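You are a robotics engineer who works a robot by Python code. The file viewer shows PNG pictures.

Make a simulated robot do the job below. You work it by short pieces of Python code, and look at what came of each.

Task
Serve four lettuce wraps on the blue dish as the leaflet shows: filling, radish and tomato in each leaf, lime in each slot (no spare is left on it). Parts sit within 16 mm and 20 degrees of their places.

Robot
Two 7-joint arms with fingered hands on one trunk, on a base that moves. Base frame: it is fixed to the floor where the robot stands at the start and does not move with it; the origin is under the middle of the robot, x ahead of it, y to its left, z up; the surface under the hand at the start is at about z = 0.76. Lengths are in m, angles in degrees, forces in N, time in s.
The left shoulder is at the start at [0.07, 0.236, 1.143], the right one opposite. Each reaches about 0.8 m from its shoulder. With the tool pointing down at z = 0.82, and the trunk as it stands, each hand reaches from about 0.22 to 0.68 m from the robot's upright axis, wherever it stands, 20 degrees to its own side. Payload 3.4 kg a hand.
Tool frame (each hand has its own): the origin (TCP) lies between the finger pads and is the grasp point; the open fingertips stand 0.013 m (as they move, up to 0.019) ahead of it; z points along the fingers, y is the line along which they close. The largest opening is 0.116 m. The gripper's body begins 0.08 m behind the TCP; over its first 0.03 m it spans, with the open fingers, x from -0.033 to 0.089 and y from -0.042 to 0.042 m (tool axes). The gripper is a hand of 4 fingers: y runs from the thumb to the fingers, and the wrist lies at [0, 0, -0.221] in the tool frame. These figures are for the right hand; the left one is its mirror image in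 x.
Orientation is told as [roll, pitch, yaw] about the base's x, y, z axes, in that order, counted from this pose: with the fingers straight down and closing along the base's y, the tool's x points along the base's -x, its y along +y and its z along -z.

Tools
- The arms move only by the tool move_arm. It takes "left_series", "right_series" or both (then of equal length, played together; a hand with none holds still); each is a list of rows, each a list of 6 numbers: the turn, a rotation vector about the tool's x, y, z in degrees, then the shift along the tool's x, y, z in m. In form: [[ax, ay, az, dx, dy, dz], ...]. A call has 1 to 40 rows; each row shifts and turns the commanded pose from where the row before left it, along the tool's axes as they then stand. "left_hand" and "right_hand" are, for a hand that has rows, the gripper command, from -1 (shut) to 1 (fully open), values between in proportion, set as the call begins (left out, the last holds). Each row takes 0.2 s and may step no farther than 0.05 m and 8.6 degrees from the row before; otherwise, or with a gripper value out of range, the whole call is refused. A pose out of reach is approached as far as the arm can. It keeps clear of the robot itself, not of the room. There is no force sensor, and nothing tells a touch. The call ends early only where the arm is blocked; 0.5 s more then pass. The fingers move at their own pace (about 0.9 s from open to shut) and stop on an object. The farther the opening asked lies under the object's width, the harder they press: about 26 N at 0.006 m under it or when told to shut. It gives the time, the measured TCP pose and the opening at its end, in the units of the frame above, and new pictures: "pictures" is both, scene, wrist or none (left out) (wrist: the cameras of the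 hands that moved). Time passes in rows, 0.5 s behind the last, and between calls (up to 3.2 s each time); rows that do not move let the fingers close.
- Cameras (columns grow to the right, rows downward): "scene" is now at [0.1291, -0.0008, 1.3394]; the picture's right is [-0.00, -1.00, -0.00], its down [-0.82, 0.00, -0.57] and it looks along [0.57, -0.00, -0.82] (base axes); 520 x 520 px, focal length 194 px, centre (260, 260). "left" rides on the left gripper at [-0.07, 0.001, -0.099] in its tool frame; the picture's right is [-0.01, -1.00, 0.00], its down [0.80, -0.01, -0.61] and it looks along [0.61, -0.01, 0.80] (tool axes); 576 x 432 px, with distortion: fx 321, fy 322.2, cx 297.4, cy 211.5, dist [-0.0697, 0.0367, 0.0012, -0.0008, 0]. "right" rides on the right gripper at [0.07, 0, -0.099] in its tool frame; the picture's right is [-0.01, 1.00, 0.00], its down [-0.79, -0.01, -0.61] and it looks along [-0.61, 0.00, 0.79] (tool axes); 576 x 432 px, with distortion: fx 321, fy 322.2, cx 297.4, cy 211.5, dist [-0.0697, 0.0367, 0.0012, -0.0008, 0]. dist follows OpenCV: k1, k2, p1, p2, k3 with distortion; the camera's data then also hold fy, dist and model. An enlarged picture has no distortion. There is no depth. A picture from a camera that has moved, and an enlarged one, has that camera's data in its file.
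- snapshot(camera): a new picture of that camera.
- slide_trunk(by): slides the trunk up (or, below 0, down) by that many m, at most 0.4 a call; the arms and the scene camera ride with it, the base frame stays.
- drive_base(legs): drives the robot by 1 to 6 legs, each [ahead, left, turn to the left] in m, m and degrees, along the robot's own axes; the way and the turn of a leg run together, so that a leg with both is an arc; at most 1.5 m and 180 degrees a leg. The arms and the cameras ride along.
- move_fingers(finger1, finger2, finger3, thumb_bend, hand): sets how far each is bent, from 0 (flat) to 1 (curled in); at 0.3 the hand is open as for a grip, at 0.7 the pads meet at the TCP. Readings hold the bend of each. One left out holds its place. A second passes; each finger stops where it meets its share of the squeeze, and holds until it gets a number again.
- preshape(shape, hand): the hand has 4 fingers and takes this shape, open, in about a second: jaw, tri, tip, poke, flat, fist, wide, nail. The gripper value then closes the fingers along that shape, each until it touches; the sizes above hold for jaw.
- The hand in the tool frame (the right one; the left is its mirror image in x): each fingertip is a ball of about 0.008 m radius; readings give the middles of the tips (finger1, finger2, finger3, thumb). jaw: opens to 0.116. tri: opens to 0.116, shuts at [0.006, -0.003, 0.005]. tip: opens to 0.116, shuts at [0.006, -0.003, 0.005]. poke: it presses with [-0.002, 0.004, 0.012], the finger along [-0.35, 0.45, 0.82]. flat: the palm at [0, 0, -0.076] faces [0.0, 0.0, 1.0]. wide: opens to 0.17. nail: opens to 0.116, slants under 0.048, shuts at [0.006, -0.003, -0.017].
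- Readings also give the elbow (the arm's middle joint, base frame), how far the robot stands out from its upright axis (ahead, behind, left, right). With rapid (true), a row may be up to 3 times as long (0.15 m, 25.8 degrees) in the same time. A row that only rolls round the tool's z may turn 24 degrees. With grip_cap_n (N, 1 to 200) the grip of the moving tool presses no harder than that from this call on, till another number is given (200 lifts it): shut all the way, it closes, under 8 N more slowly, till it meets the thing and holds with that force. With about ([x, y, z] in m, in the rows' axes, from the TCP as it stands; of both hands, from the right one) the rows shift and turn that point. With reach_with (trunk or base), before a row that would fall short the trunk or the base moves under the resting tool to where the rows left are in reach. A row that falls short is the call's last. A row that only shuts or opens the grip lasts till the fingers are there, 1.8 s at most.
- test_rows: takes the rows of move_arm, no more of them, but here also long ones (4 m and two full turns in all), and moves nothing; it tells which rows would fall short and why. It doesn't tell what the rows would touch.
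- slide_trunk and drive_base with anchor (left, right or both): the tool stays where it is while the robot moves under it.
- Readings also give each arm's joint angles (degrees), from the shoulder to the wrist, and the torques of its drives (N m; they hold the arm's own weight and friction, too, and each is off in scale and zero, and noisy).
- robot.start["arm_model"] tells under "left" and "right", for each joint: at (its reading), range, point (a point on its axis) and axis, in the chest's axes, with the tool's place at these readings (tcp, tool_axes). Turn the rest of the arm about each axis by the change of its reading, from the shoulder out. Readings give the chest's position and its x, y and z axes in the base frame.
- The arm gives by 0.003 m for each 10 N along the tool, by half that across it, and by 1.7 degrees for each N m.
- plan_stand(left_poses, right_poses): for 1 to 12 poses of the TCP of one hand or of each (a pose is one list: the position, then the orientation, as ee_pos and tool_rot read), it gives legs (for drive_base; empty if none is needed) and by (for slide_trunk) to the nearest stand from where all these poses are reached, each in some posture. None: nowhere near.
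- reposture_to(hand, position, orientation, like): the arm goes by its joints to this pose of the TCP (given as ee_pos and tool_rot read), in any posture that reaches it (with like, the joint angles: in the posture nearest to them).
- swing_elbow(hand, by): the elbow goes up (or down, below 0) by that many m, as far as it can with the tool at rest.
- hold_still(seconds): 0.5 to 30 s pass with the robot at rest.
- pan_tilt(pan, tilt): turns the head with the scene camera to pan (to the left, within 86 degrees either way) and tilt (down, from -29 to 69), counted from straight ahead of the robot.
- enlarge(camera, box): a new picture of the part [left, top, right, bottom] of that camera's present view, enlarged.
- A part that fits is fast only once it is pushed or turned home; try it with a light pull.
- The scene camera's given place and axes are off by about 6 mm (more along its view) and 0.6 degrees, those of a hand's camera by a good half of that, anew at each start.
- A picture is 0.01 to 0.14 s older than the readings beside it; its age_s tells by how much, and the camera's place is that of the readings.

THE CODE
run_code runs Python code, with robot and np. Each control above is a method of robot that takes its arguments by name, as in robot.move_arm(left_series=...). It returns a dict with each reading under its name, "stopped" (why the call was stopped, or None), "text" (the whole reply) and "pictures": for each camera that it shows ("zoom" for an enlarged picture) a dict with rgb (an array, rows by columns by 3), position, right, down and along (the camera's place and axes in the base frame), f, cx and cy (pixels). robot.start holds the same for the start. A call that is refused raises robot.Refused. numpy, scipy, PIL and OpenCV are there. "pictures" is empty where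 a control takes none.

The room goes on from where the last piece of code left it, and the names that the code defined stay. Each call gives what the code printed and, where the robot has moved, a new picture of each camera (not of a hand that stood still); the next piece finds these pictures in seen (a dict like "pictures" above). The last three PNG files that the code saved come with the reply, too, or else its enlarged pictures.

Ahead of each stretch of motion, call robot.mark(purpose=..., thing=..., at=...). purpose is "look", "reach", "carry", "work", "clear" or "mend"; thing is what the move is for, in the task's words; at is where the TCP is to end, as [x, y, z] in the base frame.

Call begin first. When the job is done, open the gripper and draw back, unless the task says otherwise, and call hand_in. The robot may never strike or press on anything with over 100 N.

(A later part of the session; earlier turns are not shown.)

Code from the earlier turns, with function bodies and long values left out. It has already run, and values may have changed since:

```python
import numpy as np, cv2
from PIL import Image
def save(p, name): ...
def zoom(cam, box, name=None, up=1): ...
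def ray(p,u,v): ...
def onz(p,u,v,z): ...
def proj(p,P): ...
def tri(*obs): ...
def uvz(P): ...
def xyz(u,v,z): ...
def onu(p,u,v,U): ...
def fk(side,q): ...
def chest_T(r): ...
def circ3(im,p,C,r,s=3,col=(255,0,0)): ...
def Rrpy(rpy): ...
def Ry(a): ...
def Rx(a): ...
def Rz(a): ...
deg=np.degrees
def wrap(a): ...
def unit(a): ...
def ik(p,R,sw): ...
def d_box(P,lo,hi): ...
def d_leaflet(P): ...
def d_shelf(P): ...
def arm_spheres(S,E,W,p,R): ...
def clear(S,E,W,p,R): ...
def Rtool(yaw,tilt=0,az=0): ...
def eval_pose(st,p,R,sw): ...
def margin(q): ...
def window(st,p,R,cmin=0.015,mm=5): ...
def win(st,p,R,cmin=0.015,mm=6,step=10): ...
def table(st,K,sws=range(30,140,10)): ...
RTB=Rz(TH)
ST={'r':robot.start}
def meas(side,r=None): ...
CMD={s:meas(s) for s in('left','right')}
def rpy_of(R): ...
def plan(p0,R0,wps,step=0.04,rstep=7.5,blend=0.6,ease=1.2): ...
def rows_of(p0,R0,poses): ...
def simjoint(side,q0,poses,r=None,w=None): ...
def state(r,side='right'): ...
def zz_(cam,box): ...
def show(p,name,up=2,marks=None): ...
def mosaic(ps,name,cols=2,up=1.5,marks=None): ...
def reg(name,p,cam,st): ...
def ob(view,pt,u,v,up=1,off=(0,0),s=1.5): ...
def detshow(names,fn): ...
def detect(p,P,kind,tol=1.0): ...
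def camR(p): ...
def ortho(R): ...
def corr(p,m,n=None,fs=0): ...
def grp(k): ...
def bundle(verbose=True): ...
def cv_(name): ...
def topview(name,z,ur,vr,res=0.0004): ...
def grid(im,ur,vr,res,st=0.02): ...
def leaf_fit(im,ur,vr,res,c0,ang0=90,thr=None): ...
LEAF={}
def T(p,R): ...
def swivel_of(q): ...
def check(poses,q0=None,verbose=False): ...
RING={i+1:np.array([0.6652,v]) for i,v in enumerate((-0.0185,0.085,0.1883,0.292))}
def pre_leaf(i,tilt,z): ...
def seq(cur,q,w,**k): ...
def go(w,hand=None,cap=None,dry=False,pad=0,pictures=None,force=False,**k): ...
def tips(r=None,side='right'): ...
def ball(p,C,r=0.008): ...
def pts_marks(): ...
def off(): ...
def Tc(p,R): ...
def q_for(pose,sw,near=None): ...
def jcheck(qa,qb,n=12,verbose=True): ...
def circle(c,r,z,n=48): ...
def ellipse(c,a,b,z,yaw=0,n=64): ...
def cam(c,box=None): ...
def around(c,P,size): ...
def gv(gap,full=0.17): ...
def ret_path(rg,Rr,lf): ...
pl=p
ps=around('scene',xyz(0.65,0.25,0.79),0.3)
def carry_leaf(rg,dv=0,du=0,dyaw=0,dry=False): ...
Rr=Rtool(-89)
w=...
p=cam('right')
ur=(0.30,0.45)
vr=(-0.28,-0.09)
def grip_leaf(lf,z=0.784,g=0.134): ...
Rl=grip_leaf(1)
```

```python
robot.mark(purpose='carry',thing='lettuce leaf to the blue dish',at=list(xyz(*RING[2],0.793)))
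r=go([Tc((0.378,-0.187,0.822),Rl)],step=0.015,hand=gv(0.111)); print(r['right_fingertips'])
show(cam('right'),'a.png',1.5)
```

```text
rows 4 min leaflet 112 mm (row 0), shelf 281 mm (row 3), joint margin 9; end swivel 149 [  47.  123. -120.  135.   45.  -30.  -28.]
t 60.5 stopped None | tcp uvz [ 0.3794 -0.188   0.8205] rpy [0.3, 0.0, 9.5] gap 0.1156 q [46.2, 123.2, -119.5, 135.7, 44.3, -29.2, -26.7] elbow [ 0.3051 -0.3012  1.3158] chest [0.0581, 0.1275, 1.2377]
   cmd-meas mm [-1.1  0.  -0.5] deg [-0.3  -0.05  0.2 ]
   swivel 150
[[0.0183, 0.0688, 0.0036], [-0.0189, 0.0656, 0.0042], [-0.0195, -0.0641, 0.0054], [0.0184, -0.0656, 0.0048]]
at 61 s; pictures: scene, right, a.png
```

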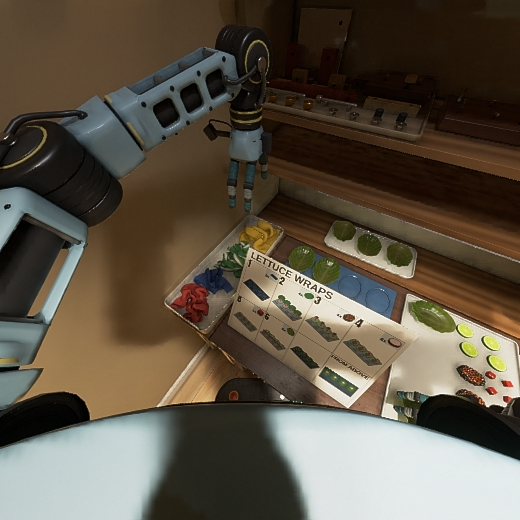

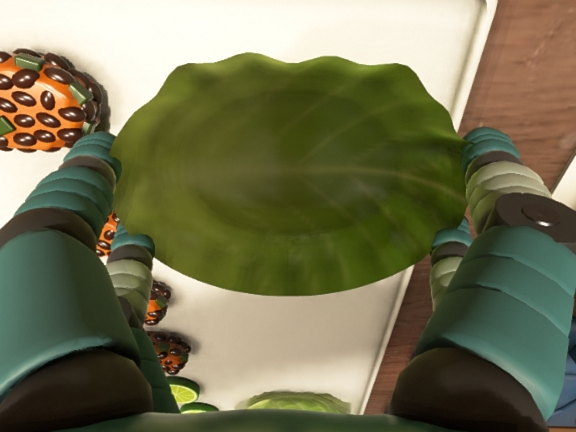

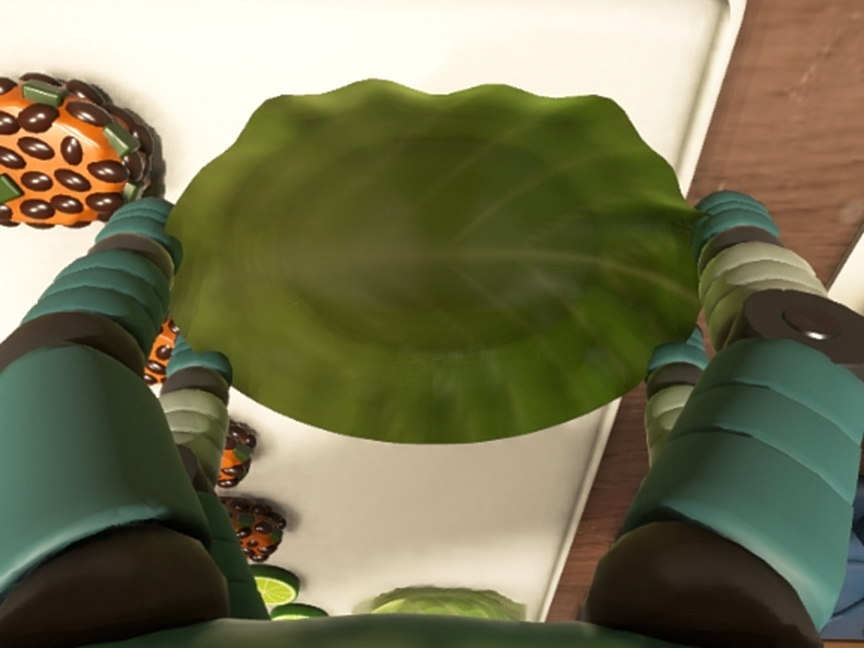

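```python
Rr=Rtool(-90); v=RING[2][1]-0.002
w=[T((0.52,-0.175,0.83),Rtool(-10)),T((0.61,-0.06,0.832),Rtool(-58)),T((0.645,v-0.03,0.824),Rr),(*T((0.664,v-0.003,0.811),Rr),0.025),(*T((0.6645,v,0.802),Rr),0.015)]
r=go(w,blend=0.45,step=0.038,rstep=7.5); print(r['right_fingertips'])
pz=meas('right')[0][2]
show(cam('right'),'a.png',1.5,[ellipse(RING[2],0.064,0.0495,pz+0.007)])
show(around('left',xyz(0.65,0.12,0.79),0.28),'b.png',1.5,[ellipse(RING[2],0.064,0.0495,pz+0.007)])
```

```text
rows 18 min leaflet 77 mm (row 6), shelf 17 mm (row 15), joint margin 10; end swivel 96 [ 61.  57. -87.  81.  77. -66.  59.]
t 64.7 stopped None | tcp uvz [0.6636 0.0831 0.8035] rpy [-0.2, 0.0, -83.1] gap 0.1156 q [62.0, 58.4, -89.3, 83.7, 77.1, -65.4, 61.2] elbow [ 0.5018 -0.1413  1.1589] chest [0.0612, 0.129, 1.2367]
   cmd-meas mm [ 0.9 -0.1 -1.5] deg [ 0.02 -0.2   0.1 ]
   swivel 97
[[0.0186, 0.0682, 0.0025], [-0.0188, 0.0647, 0.0053], [-0.0195, -0.0641, 0.0054], [0.0174, -0.0637, 0.0052]]
at 65 s; pictures: scene, right, a.png, b.png
```

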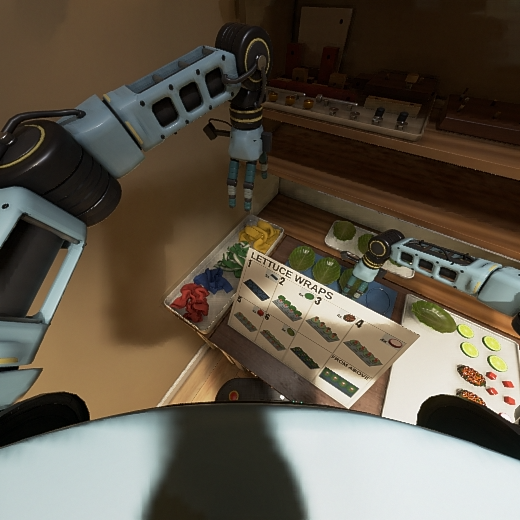

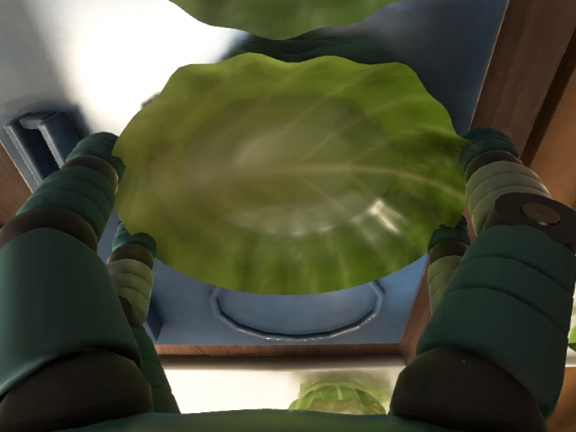

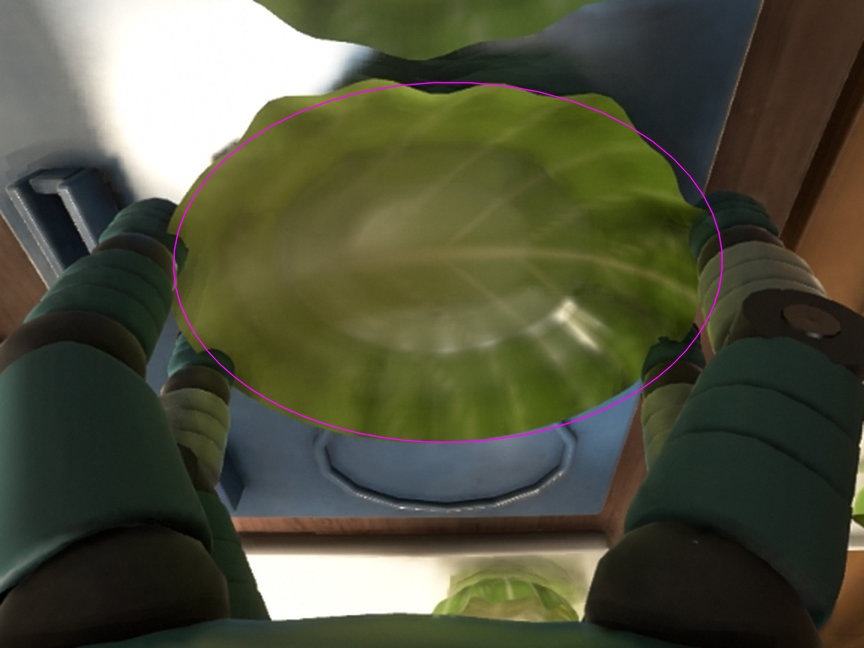

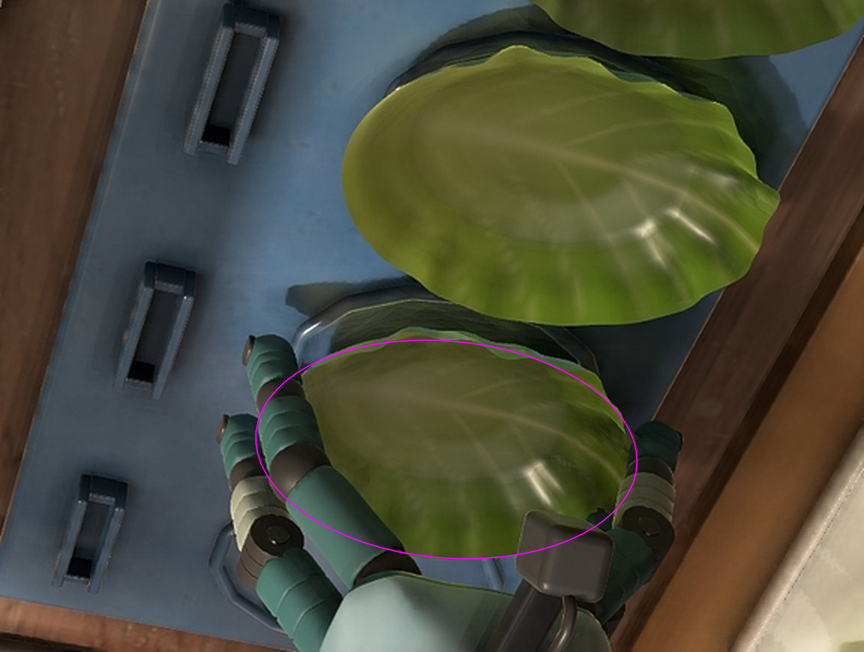

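```python
r=go([(*Tc((0.665,0.0835,0.7935),Rr),0.012)])
robot.mark(purpose='clear',thing='lettuce leaf',at=list(xyz(0.663,0.083,0.816)))
r=go([CMD['right']],hand=gv(0.142),ease=0.01)
show(cam('right'),'a.png',1.5,[ellipse(RING[2],0.066,0.0495,0.799)])
Rl=Rtool(-1.5,8,0)
w=[(*Tc((0.663,0.083,0.816),Rr),0.02),T((0.63,0.03,0.832),Rtool(-75,2,0)),T((0.635,-0.14,0.828),Rtool(-12,8,0)),(*T((0.675,-0.18,0.815),Rl),0.03),(*T((0.6962,-0.181,0.809),Rl),0.02)]
check(plan(*CMD['right'],w,blend=0.45),verbose=True)
```

```text
rows 3 min leaflet 88 mm (row 2), shelf 24 mm (row 0), joint margin 50; end swivel 97 [ 61.  57. -90.  80.  77. -64.  60.]
t 65.7 stopped None | tcp uvz [0.666  0.0853 0.7942] rpy [-0.1, 0.1, -83.1] gap 0.1156 q [61.0, 56.8, -89.4, 81.1, 77.0, -64.2, 60.2] elbow [ 0.5018 -0.134   1.1536] chest [0.0614, 0.1292, 1.2367]
   cmd-meas mm [-0.  -1.8 -2.2] deg [-0.09 -0.11  0.1 ]
   swivel 97
rows 1 min leaflet 88 mm (row 0), shelf 28 mm (row 0), joint margin 51; end swivel 97 [ 61.  57. -89.  80.  77. -64.  60.]
t 67.0 stopped None | tcp uvz [0.666  0.0852 0.7942] rpy [-0.1, 0.0, -83.1] gap 0.1427 q [61.0, 56.9, -89.4, 81.1, 77.0, -64.2, 60.2] elbow [ 0.5018 -0.134   1.1536] chest [0.0613, 0.1291, 1.2367]
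   cmd-meas mm [-0.1 -1.7 -2.2] deg [ 0.01 -0.1   0.1 ]
   swivel 97
[0.6646 0.0824 0.8   ] [ 62.  58. -89.  82.  77. -65.  60.] leaflet 92 shelf 23 margin 50 sw 97
[0.6574 0.0725 0.8155] [ 62.  62. -89.  88.  77. -66.  59.] leaflet 101 shelf 17 margin 49 sw 97
[0.6425 0.0493 0.8251] [ 62.  68. -90.  95.  75. -65.  54.] leaflet 107 shelf 26 margin 49 sw 99
[0.6316 0.0258 0.8311] [ 62.  74. -91. 101.  74. -64.  48.] leaflet 105 shelf 37 margin 43 sw 101
[0.6307 0.0055 0.8314] [ 62.  77. -91. 103.  74. -63.  39.] leaflet 105 shelf 41 margin 41 sw 102
[ 0.6313 -0.0144  0.831 ] [ 61.  80. -92. 104.  73. -61.  30.] leaflet 107 shelf 43 margin 40 sw 104
[ 0.6319 -0.0343  0.8305] [ 61.  83. -92. 104.  73. -59.  21.] leaflet 109 shelf 45 margin 40 sw 106
[ 0.6325 -0.0541  0.83  ] [ 60.  86. -93. 105.  73. -57.  12.] leaflet 113 shelf 47 margin 39 sw 108
[ 0.6331 -0.074   0.8296] [ 60.  89. -94. 105.  73. -55.   2.] leaflet 118 shelf 50 margin 39 sw 110
[ 0.6336 -0.0939  0.8291] [ 59.  91. -94. 105.  74. -52.  -8.] leaflet 119 shelf 52 margin 39 sw 112
[ 0.6342 -0.1138  0.8286] [ 58.  94. -95. 104.  75. -50. -18.] leaflet 125 shelf 54 margin 40 sw 114
[ 0.6361 -0.1337  0.8277] [ 58.  96. -96. 103.  77. -47. -29.] leaflet 138 shelf 55 margin 41 sw 117
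[ 0.6491 -0.1539  0.8234] [ 58.  96. -96.  98.  81. -45. -41.] leaflet 162 shelf 45 margin 46 sw 118
[ 0.6691 -0.1728  0.817 ] [ 57.  93. -96.  91.  86. -44. -53.] leaflet 182 shelf 31 margin 51 sw 119
[ 0.6883 -0.1804  0.8113] [ 58.  90. -96.  84.  90. -44. -60.] leaflet 191 shelf 20 margin 51 sw 120
[ 0.6962 -0.181   0.809 ] [ 58.  88. -96.  81.  91. -45. -61.] leaflet 192 shelf 17 margin 51 sw 119
rows 16 min leaflet 92 mm (row 0), shelf 17 mm (row 1), joint margin 39; end swivel 119 [ 58.  88. -96.  81.  91. -45. -61.]
at 67 s; pictures: scene, right, a.png
```

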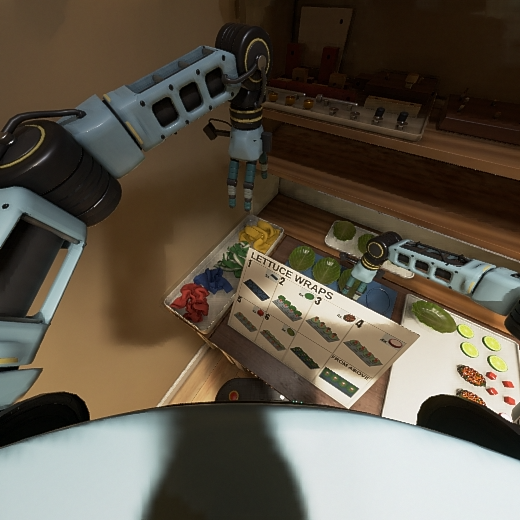

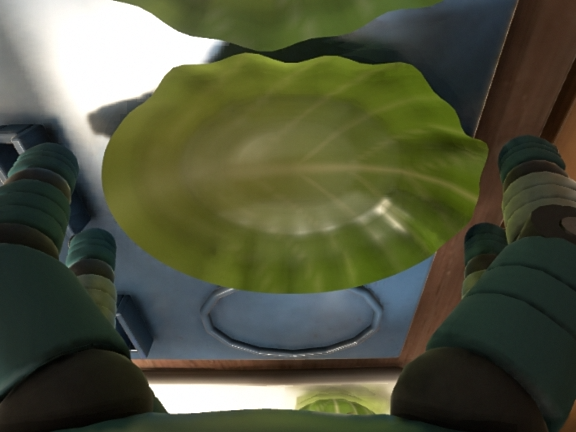

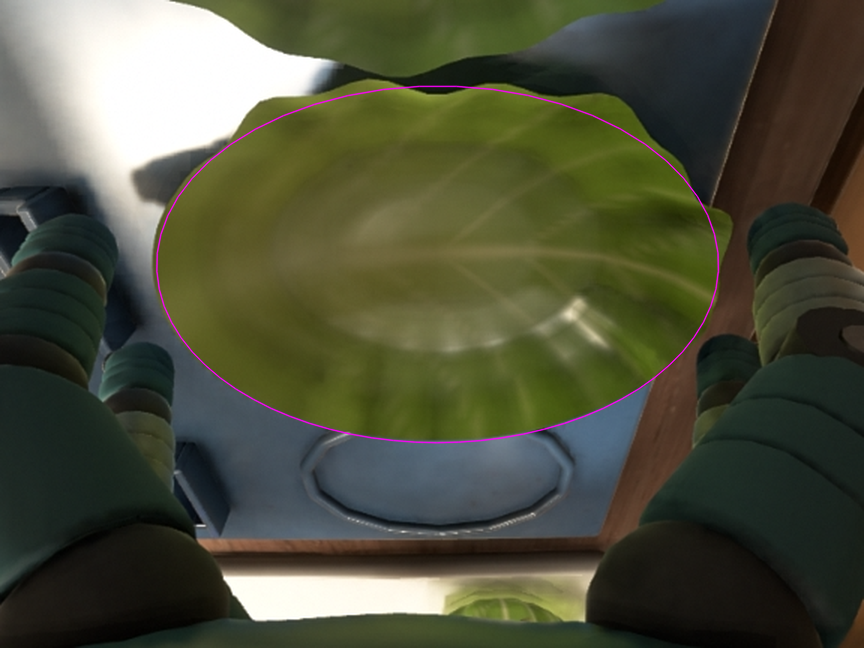

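```python
robot.mark(purpose='reach',thing='lettuce leaf',at=list(xyz(0.6962,-0.181,0.785)))
r=go(w,blend=0.45)
p=cam('right'); ur=(0.62,0.77);vr=(-0.28,-0.09)
for z in (0.792,0.794): print(leaf_fit(topview(p,z,ur,vr,0.0004),ur,vr,0.0004,LEAF[4][:2],89))
Image.fromarray(grid(topview(p,0.793,ur,vr,0.00025),ur,vr,0.00025,0.01)).save('a.png')
show(cam('left',[200,180,420,400]),'b.png',1.7)
```

```text
rows 16 min leaflet 92 mm (row 0), shelf 17 mm (row 1), joint margin 39; end swivel 119 [ 58.  88. -96.  81.  91. -45. -61.]
t 70.9 stopped None | tcp uvz [ 0.6951 -0.1822  0.8099] rpy [0.4, -8.1, 5.4] gap 0.1425 q [52.9, 88.9, -91.4, 82.0, 90.9, -44.3, -61.2] elbow [ 0.4288 -0.2561  1.2186] chest [0.0607, 0.1284, 1.2374]
   cmd-meas mm [ 1.1  1.2 -0.9] deg [-0.2   0.08  0.06]
   swivel 119
(array([ 0.6962, -0.1766, 95.0003,  0.0634,  0.0495]), 91)
(array([ 0.6948, -0.1766, 95.5856,  0.0625,  0.0483]), 93)
at 71 s; pictures: scene, right, a.png, b.png
```

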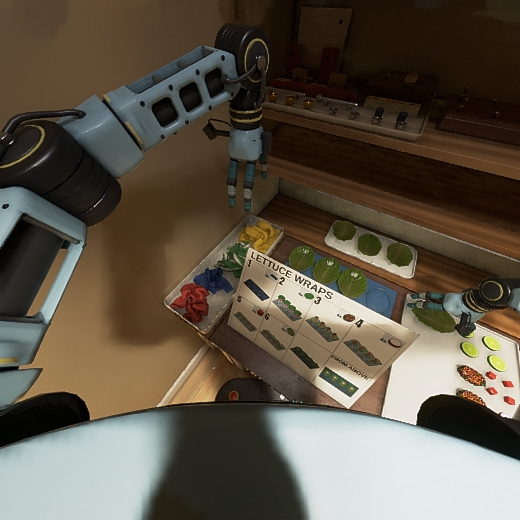

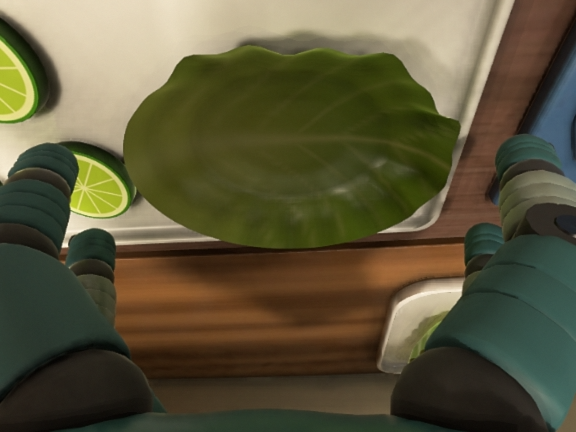

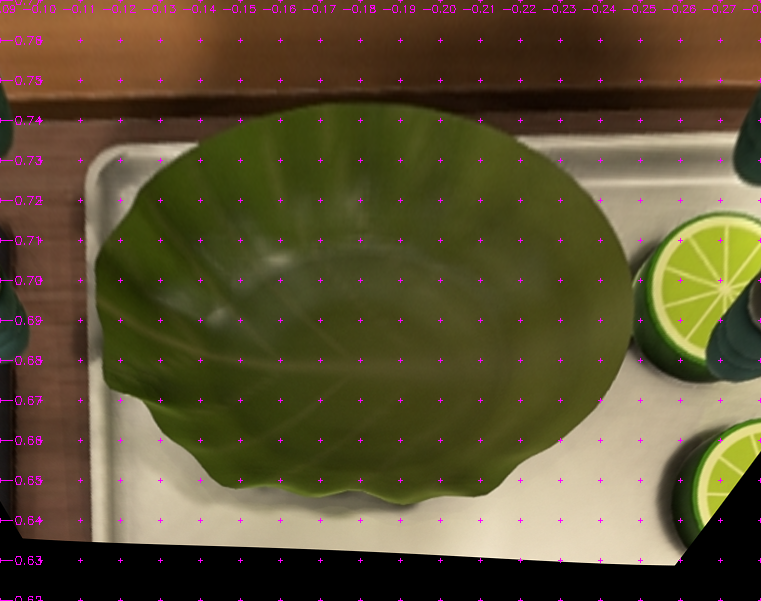

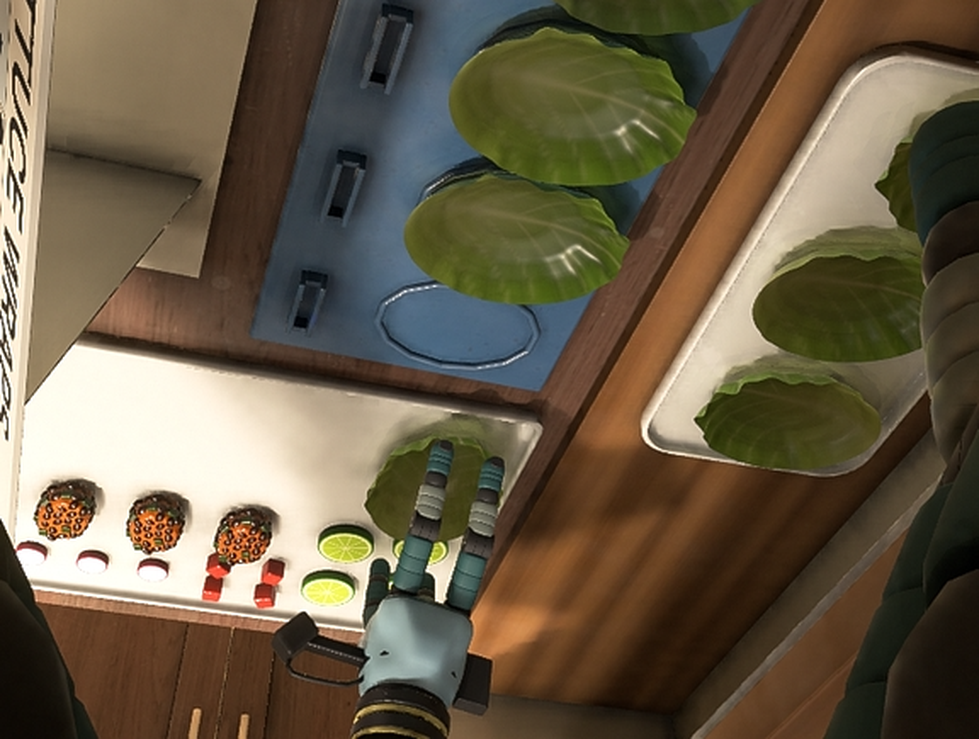

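```python
Rl=Rtool(-0.5,3,0)
r=go([(*Tc((0.6955,-0.1808,0.7835),Rl),0.018)],hand=gv(0.134))
r=go([CMD['right']],hand=-1,cap=5,pad=4,ease=0.01); print(r['right_fingertips'],[uvz(t) for t in tips()])
show(cam('right'),'a.png',1.5)
w=[(*Tc((0.69,-0.181,0.80),Rl),0.015),(*Tc((0.665,-0.175,0.817),Rl),0.02)]
go(w,dry=True,blend=0.4)
```

```text
rows 3 min leaflet 180 mm (row 2), shelf 20 mm (row 0), joint margin 55; end swivel 120 [ 52.  81. -92.  71.  97. -48. -69.]
t 72.1 stopped None | tcp uvz [ 0.6965 -0.1804  0.7847] rpy [-0.1, -2.9, 6.6] gap 0.132 q [57.5, 81.6, -98.6, 71.8, 98.0, -47.1, -68.4] elbow [ 0.4546 -0.2322  1.1998] chest [0.0612, 0.1268, 1.2374]
   cmd-meas mm [ 0.1  0.8 -2.1] deg [ 0.14 -0.08 -0.09]
   swivel 122
rows 5 min leaflet 182 mm (row 2), shelf 24 mm (row 3), joint margin 48; end swivel 121 [ 58.  81. -99.  71.  98. -47. -69.]
t 73.5 stopped None | tcp uvz [ 0.6978 -0.1803  0.7844] rpy [0.0, -3.0, 6.7] gap 0.1179 q [57.6, 81.6, -98.5, 71.9, 98.0, -47.2, -68.4] elbow [ 0.4546 -0.2322  1.1998] chest [0.0607, 0.1272, 1.2374]
   cmd-meas mm [-1.2  0.7 -1.8] deg [ 0.03  0.   -0.2 ]
   swivel 121
[[0.0196, 0.0675, 0.0039], [-0.0193, 0.0668, 0.0043], [-0.0188, -0.0668, 0.0035], [0.0185, -0.0664, 0.0043]] [array([ 0.6788, -0.1127,  0.7795]), array([ 0.7177, -0.1136,  0.7811]), array([ 0.7164, -0.2472,  0.7819]), array([ 0.6792, -0.2466,  0.7791])]
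rows 4 min leaflet 185 mm (row 0), shelf 18 mm (row 2), joint margin 49; end swivel 119 [ 60.  91. -98.  87.  91. -50. -61.]
NOT MOVED: every row is in reach
at 74 s; pictures: scene, right, a.png
```

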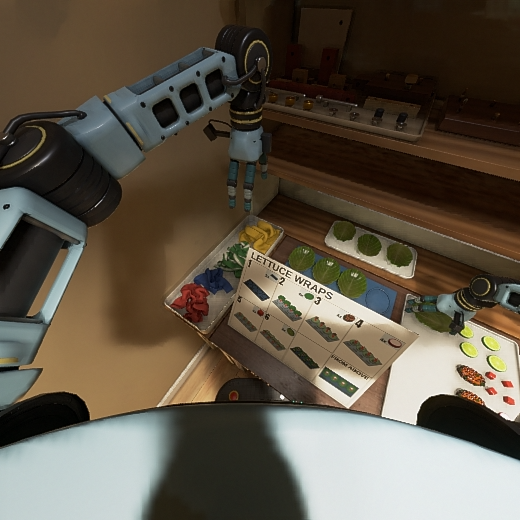

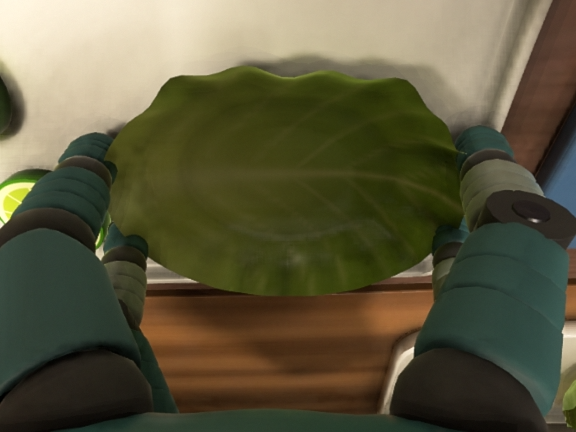

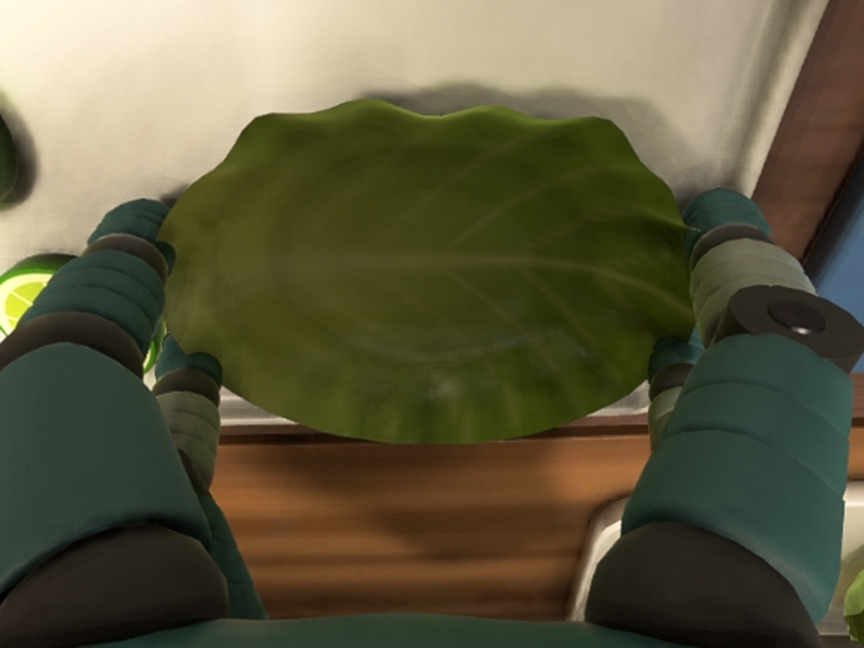

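```python
Rr=Rtool(-90,3,-90); v=RING[1][1]-0.002
w=w+[T((0.648,-0.06,0.82),Rtool(-84,3,-84)),(*T((0.662,v-0.004,0.811),Rr),0.02),(*T((0.665,v,0.802),Rr),0.015)]
robot.mark(purpose='carry',thing='lettuce leaf to the blue dish',at=list(xyz(*RING[1],0.793)))
r=go(w,blend=0.45,hand=gv(0.112)); print(r['right_fingertips'])
pz=meas('right')[0][2]
show(cam('right'),'a.png',1.5,[ellipse(RING[1],0.064,0.0495,pz+0.007)])
```

```text
rows 18 min leaflet 122 mm (row 17), shelf 17 mm (row 15), joint margin 49; end swivel 106 [ 63.  71. -94.  87.  80. -62.  53.]
t 77.7 stopped None | tcp uvz [ 0.6654 -0.0212  0.802 ] rpy [0.0, -2.8, -82.7] gap 0.1148 q [60.9, 71.4, -92.6, 87.5, 79.0, -61.7, 52.4] elbow [ 0.4762 -0.1961  1.182 ] chest [0.0614, 0.1277, 1.2399]
   cmd-meas mm [-0.4  0.7  0. ] deg [-0.2  -0.02 -0.3 ]
   swivel 105
[[0.019, 0.0661, 0.005], [-0.0193, 0.0653, 0.0043], [-0.019, -0.0658, 0.0034], [0.0183, -0.0663, 0.0041]]
at 78 s; pictures: scene, right, a.png
```

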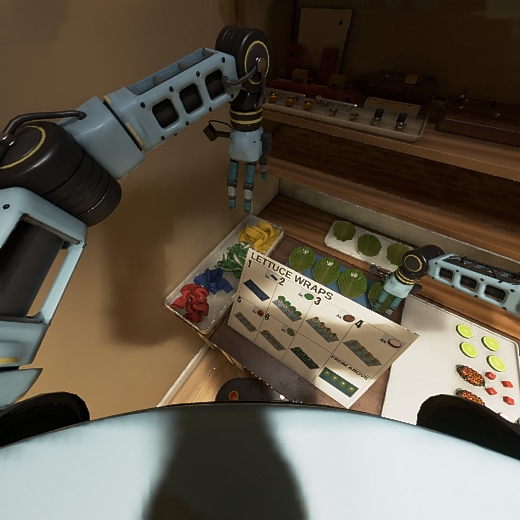

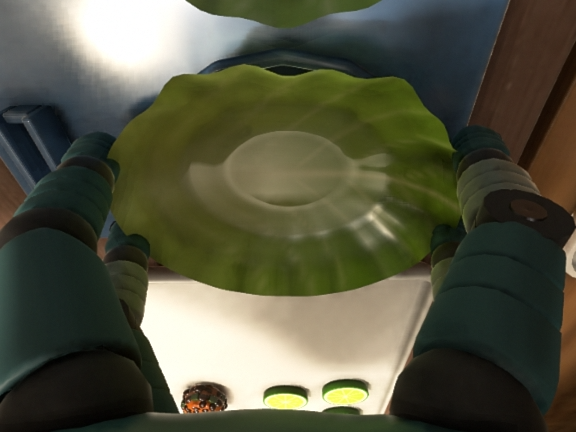

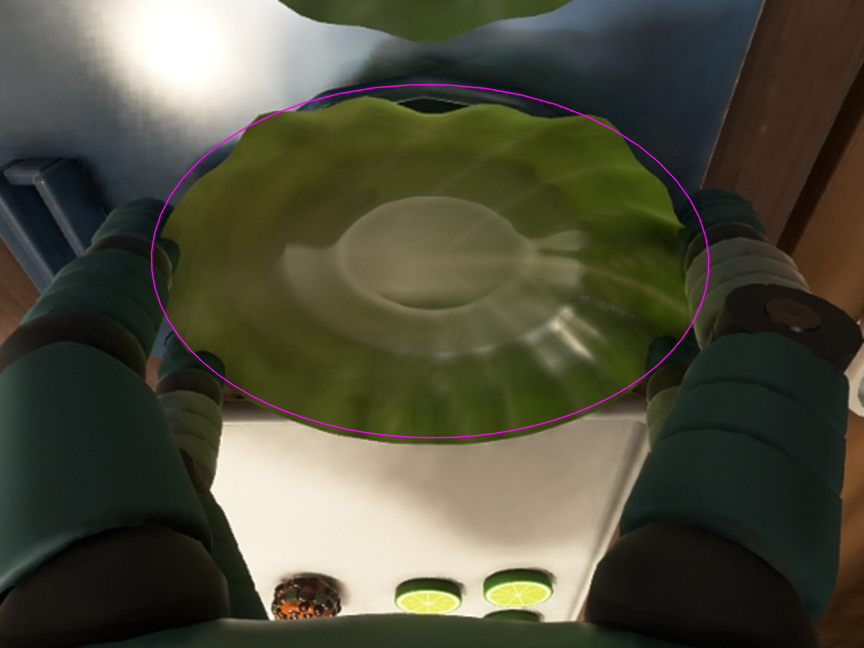

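```python
r=go([(*Tc((0.6652,-0.0198,0.793),Rr),0.012)])
robot.mark(purpose='clear',thing='lettuce leaf',at=list(xyz(0.663,-0.02,0.816)))
r=go([CMD['right']],hand=gv(0.142),ease=0.01)
show(cam('right'),'c.png',1.2,[ellipse(RING[1],0.066,0.0495,0.799)])
pa=cam('right',[150,350,400,432]); pb=around('left',xyz(0.47,-0.31,0.78),0.16)
show(pa,'a.png',2); show(pb,'b.png',2)
```

```text
rows 2 min leaflet 118 mm (row 1), shelf 25 mm (row 0), joint margin 54; end swivel 106 [ 60.  69. -93.  85.  79. -61.  53.]
t 78.6 stopped None | tcp uvz [ 0.6671 -0.0189  0.7927] rpy [-0.1, -2.7, -83.2] gap 0.1145 q [60.0, 70.0, -92.7, 85.7, 79.1, -60.7, 52.7] elbow [ 0.4822 -0.1903  1.1774] chest [0.0614, 0.1279, 1.2399]
   cmd-meas mm [-2.2 -0.1  0.3] deg [-0.29 -0.14  0.2 ]
   swivel 106
rows 1 min leaflet 118 mm (row 0), shelf 28 mm (row 0), joint margin 54; end swivel 106 [ 60.  69. -93.  85.  79. -61.  53.]
t 79.9 stopped None | tcp uvz [ 0.6671 -0.019   0.7925] rpy [-0.1, -2.7, -83.2] gap 0.1404 q [60.0, 70.0, -92.7, 85.7, 79.0, -60.7, 52.7] elbow [ 0.4822 -0.1903  1.1774] chest [0.0614, 0.1278, 1.2399]
   cmd-meas mm [-2.2 -0.   0.5] deg [-0.29 -0.14  0.2 ]
   swivel 106
at 80 s; pictures: scene, right, c.png, a.png, b.png
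```

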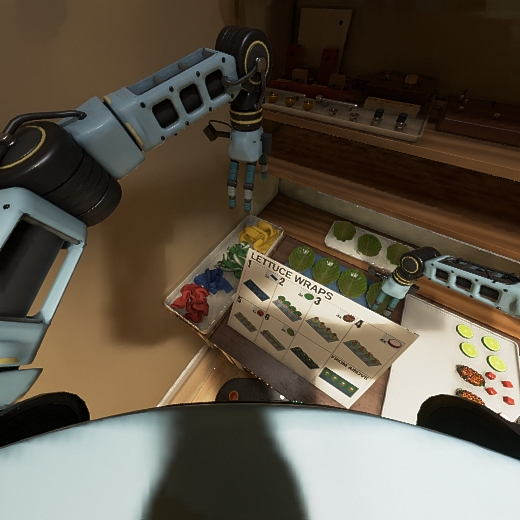

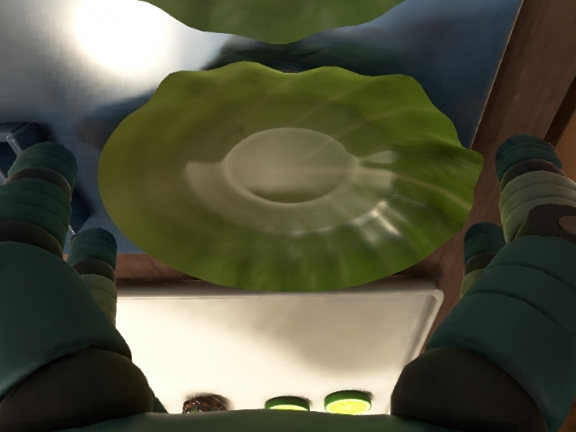

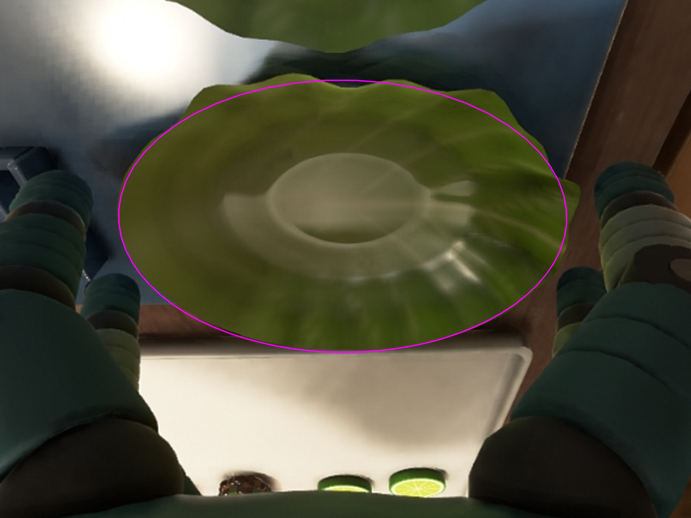

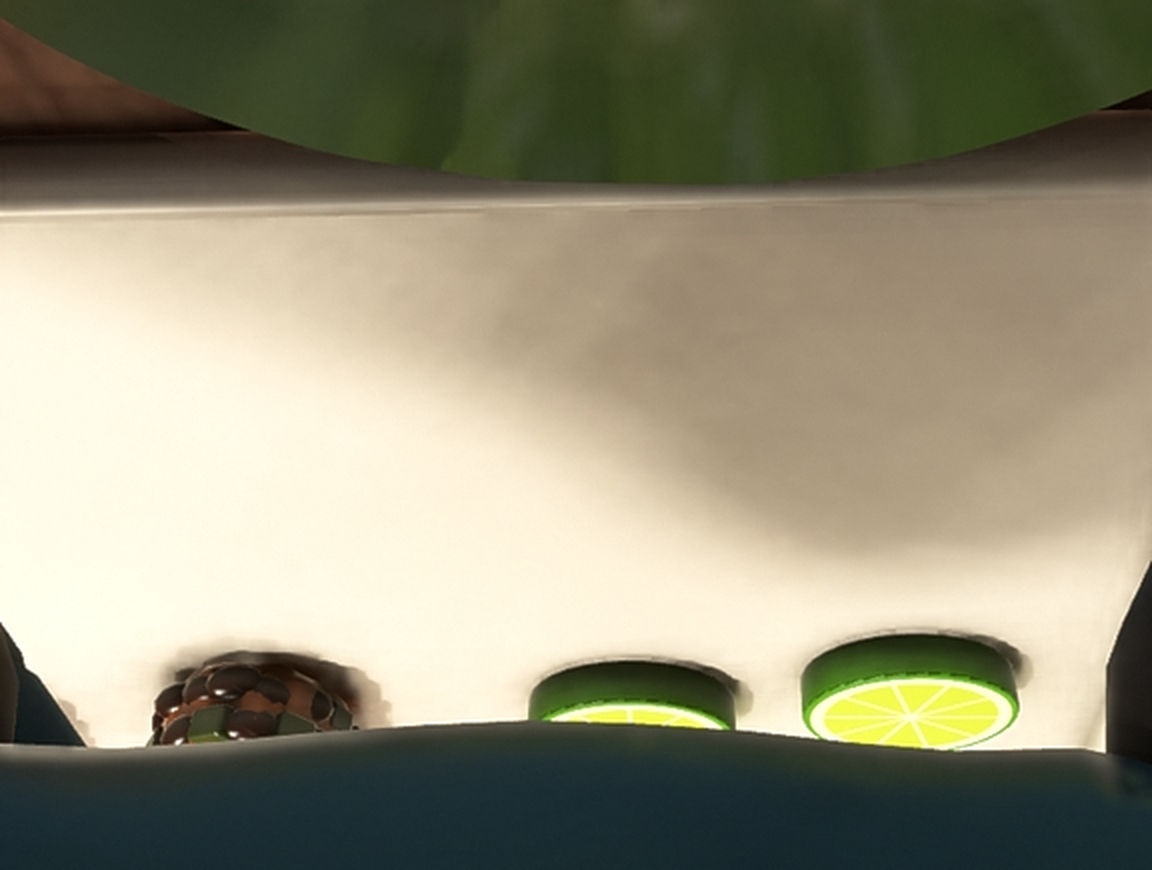

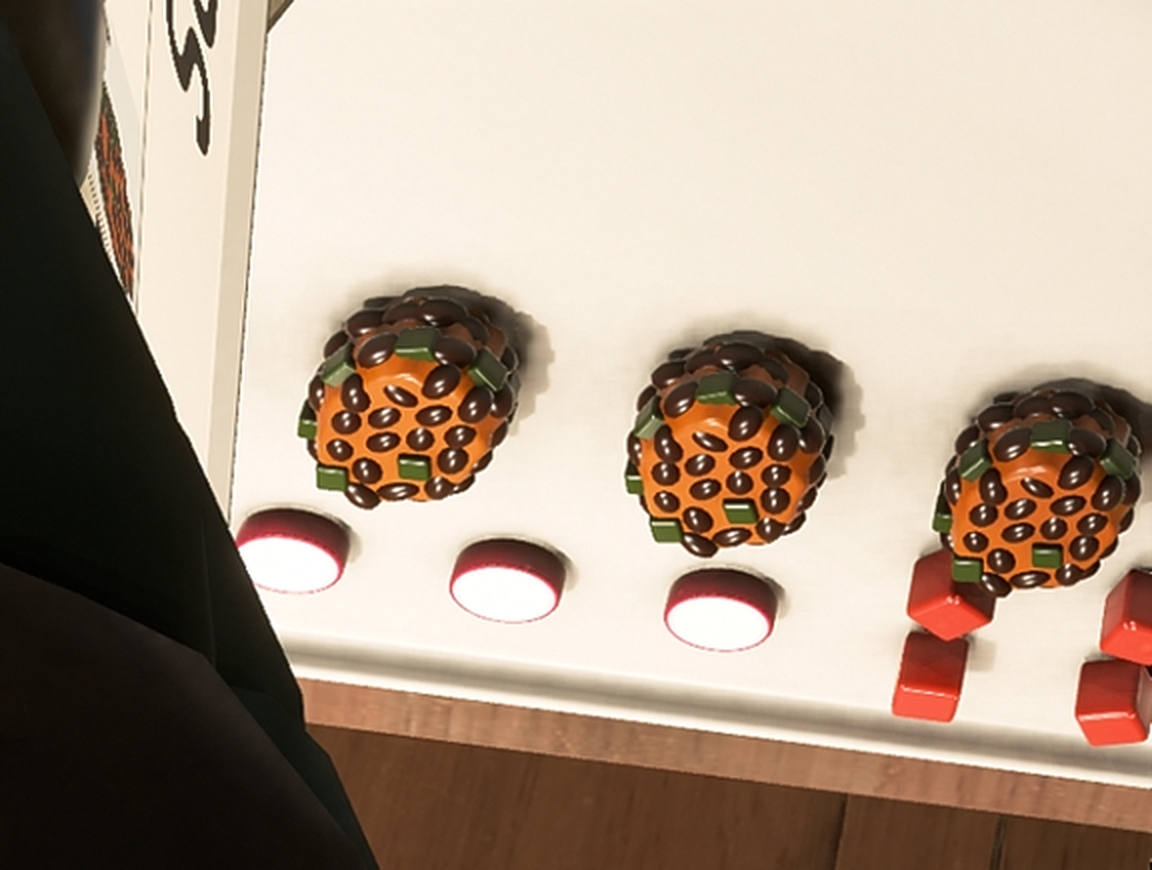

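```python
P,e=tri((pl,694/2,343/2),(ps,431/2,443/2)); print('leaf floor junction',uvz(P),e)
P,e=tri((pl,1000/2,455/2),(ps,510/2,288/2)); print('leaf tip',uvz(P),e)
FILL={}
ur=(0.32,0.61);vr=(-0.35,-0.25); res=0.0002
def blob_top(im,c0,ur,vr,res):
    f=cv2.GaussianBlur(im.astype(np.float32),(0,0),1.5); m=((f[...,0]-f[...,2]>70)&(f[...,0]>1.3*f[...,1])).astype(np.uint8)
    yy,xx=np.nonzero(m); U=ur[1]-yy*res; V=vr[1]-xx*res; k=np.hypot((U-c0[0])/0.026,(V-c0[1])/0.034)<1
    h=cv2.convexHull(np.stack([U[k],V[k]],1).astype(np.float32)*1000); M=cv2.moments(h)
    return np.array([M['m10']/M['m00']/1000,M['m01']/M['m00']/1000,deg(0.5*np.arctan2(2*M['mu11'],M['mu20']-M['mu02']))%180])
for i,c0 in enumerate(((0.361,-0.305),(0.431,-0.304),(0.501,-0.303),(0.571,-0.3025))):
    F=[blob_top(topview(n,0.783,ur,vr,res),c0,ur,vr,res) for n in('zR','1r_tray','2l_a','2s_tray')]
    print(i+1,*F); FILL[i+1]=np.mean(F,0)
print(FILL)
ur=(0.53,0.61);vr=(-0.345,-0.26)
Image.fromarray(np.concatenate([grid(topview('4r_a',z,ur,vr,0.00015),ur,vr,0.00015,0.01) for z in (0.778,0.786)],1)).save('a.png')
```

```text
leaf floor junction [0.6698 0.2936 0.7786] [0.0009, 0.0009]
leaf tip [0.7336 0.2965 0.797 ] [0.0007, 0.0007]
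1 [  0.3598  -0.3071 103.6183] [  0.3599  -0.3072 103.2201] [ 0.36   -0.3082 96.1789] [  0.3594  -0.3067 106.8115]
2 [ 0.4293 -0.3062 87.2001] [ 0.4294 -0.3064 86.2936] [ 0.43  -0.307 86.283] [ 0.4295 -0.3053 95.9573]
3 [ 0.5003 -0.3052 99.962 ] [  0.4993  -0.3042 104.7331] [ 0.4999 -0.3055 96.7769] [  0.4991  -0.3041 109.8505]
4 [ 0.5707 -0.3041 93.4897] [ 0.5702 -0.3039 94.2896] [ 0.57   -0.3052 91.5381] [ 0.5702 -0.3043 96.5651]
{1: array([  0.3598,  -0.3073, 102.4572]), 2: array([ 0.4296, -0.3062, 88.9335]), 3: array([  0.4997,  -0.3048, 102.8306]), 4: array([ 0.5703, -0.3044, 93.9706])}
at 80 s; pictures: a.png
```

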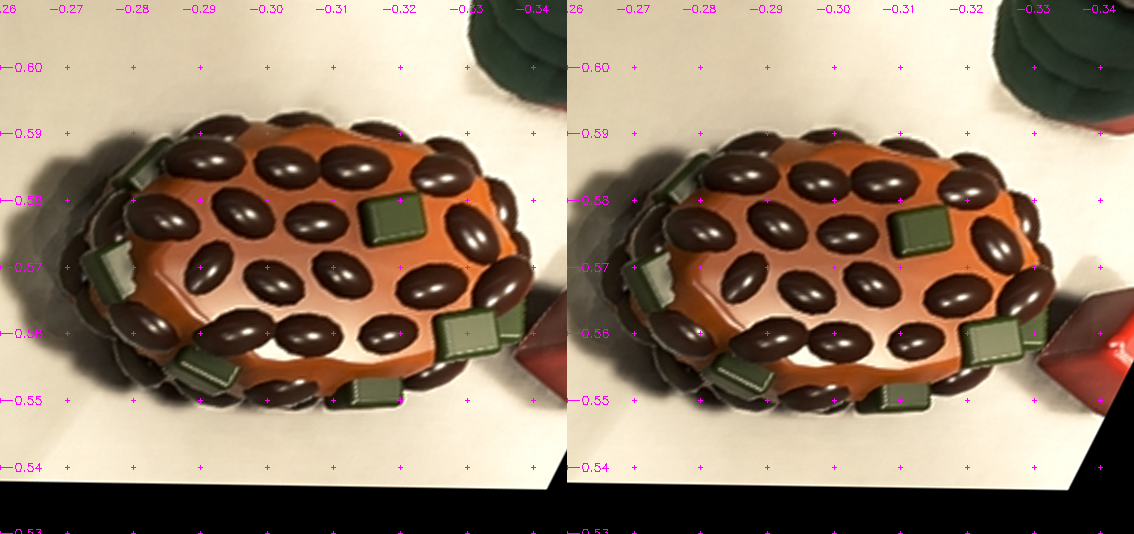

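```python
FILL={1:np.array([0.360,-0.3055,98]),2:np.array([0.430,-0.3045,87]),3:np.array([0.500,-0.303,97]),4:np.array([0.5707,-0.3025,90])}
cur=CMD['right']; q=ST['r']['right_joint angles']
for f,rg in ((4,4),(3,3),(2,2),(1,1)):
    Rf=Rtool(FILL[f][2]-180); v=RING[rg][1]; Rr=Rtool(-180,5 if rg==4 else 0,0)
    print(f,rg)
    cur,q=seq(cur,q,[T((0.66,uvz(cur[0])[1],0.82),RTB.T@cur[1]),T((0.6,-0.12,0.835),Rtool(-100)),T((FILL[f][0]+0.01,-0.28,0.83),Rf),T((*FILL[f][:2],0.785),Rf)])
    cur,q=seq(cur,q,[T((*FILL[f][:2],0.82),Rf),T((0.6,-0.12,0.835),Rtool(-135)),T((0.64,v-0.02,0.828),Rr),T((0.665,v,0.795),Rr)])
```

```text
4 4
rows 11 min leaflet 121 mm (row 0), shelf 20 mm (row 1), joint margin 34; end swivel 140 [  56.  102. -113.   84.  110.  -36.    4.]
rows 20 min leaflet 56 mm (row 19), shelf 37 mm (row 18), joint margin 9; end swivel 83 [ 65.  16. -86.  44.  70. -68. 155.]
3 3
rows 19 min leaflet 64 mm (row 0), shelf 29 mm (row 1), joint margin 16; end swivel 145 [  56.  111. -119.   98.  100.  -29.    3.]
rows 18 min leaflet 76 mm (row 17), shelf 23 mm (row 16), joint margin 15; end swivel 90 [ 63.  38. -88.  66.  76. -68. 153.]
2 2
rows 20 min leaflet 82 mm (row 0), shelf 14 mm (row 1), joint margin 18; end swivel 154 [  53.  118. -125.  107.   91.  -21.   19.]
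rows 16 min leaflet 91 mm (row 15), shelf 23 mm (row 14), joint margin 21; end swivel 98 [ 62.  56. -91.  80.  78. -64. 150.]
1 1
rows 21 min leaflet 97 mm (row 0), shelf 14 mm (row 1), joint margin 15; end swivel 167 [  49.  121. -132.  113.   73.  -10.   22.]
rows 17 min leaflet 121 mm (row 4), shelf 23 mm (row 15), joint margin 19; end swivel 107 [ 62.  71. -96.  86.  82. -57. 140.]
at 80 s; pictures: none, as the robot has not moved
```

```python
r=go([Tc((0.662,-0.02,0.817),Rr)],step=0.03,ease=0.5)
Rf=Rtool(FILL[4][2]-180)
w=[T((0.62,-0.12,0.83),Rtool(-90)),T((0.575,-0.285,0.828),Rf),(*T((*FILL[4][:2],0.812),Rf),0.025)]
robot.mark(purpose='reach',thing='filling',at=list(xyz(*FILL[4][:2],0.784)))
r=go(w,hand=gv(0.052),cap=200,blend=0.45); print(r['right_fingertips'])
def look_fill(f,name='a.png'):
    c=FILL[f]; p=cam('right'); ur=(c[0]-0.045,c[0]+0.045); vr=(c[1]-0.055,c[1]+0.055)
    im=topview(p,0.783,ur,vr,0.0002); print(blob_top(im,c,ur,vr,0.0002))
    show(p,name,1.6,[ellipse(c,0.032,0.0215,0.779,c[2])]+[ball(p,t) for t in tips()])
look_fill(4)
show(cam('left',[230,90,420,320]),'b.png',1.7,[ellipse(RING[i],0.066,0.0495,0.799) for i in(1,2,3,4)])
```

```text
rows 13 min leaflet 119 mm (row 0), shelf 12 mm (row 12), joint margin 31; end swivel 104 [ 59.  74. -89.  91.  81. -61. 141.]
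t 83.0 stopped None | tcp uvz [ 0.6605 -0.0195  0.8165] rpy [0.0, -0.2, -172.8] gap 0.14 q [57.5, 74.6, -87.2, 90.9, 80.1, -61.8, 141.4] elbow [ 0.4687 -0.2091  1.187 ] chest [0.0617, 0.1286, 1.2421]
   cmd-meas mm [-0.8 -0.5  1. ] deg [ 0.02 -0.2  -0.2 ]
   swivel 104
rows 19 min leaflet 127 mm (row 0), shelf 13 mm (row 0), joint margin 34; end swivel 138 [  52.  106. -106.   88.  108.  -39.    5.]
t 87.2 stopped None | tcp uvz [ 0.5709 -0.3013  0.8129] rpy [0.0, 0.1, -83.0] gap 0.0524 q [55.8, 106.5, -108.6, 88.2, 106.9, -39.6, 5.0] elbow [ 0.3668 -0.2933  1.267 ] chest [0.0602, 0.1276, 1.2419]
   cmd-meas mm [-0.2 -1.2 -0.9] deg [-0.1  -0.01  0.  ]
   swivel 136
[[0.0191, 0.0337, 0.0053], [-0.0197, 0.0332, 0.0057], [-0.0188, -0.033, 0.0038], [0.0193, -0.0338, 0.0054]]
[ 0.5699 -0.3039 92.047 ]
at 87 s; pictures: scene, right, a.png, b.png
```

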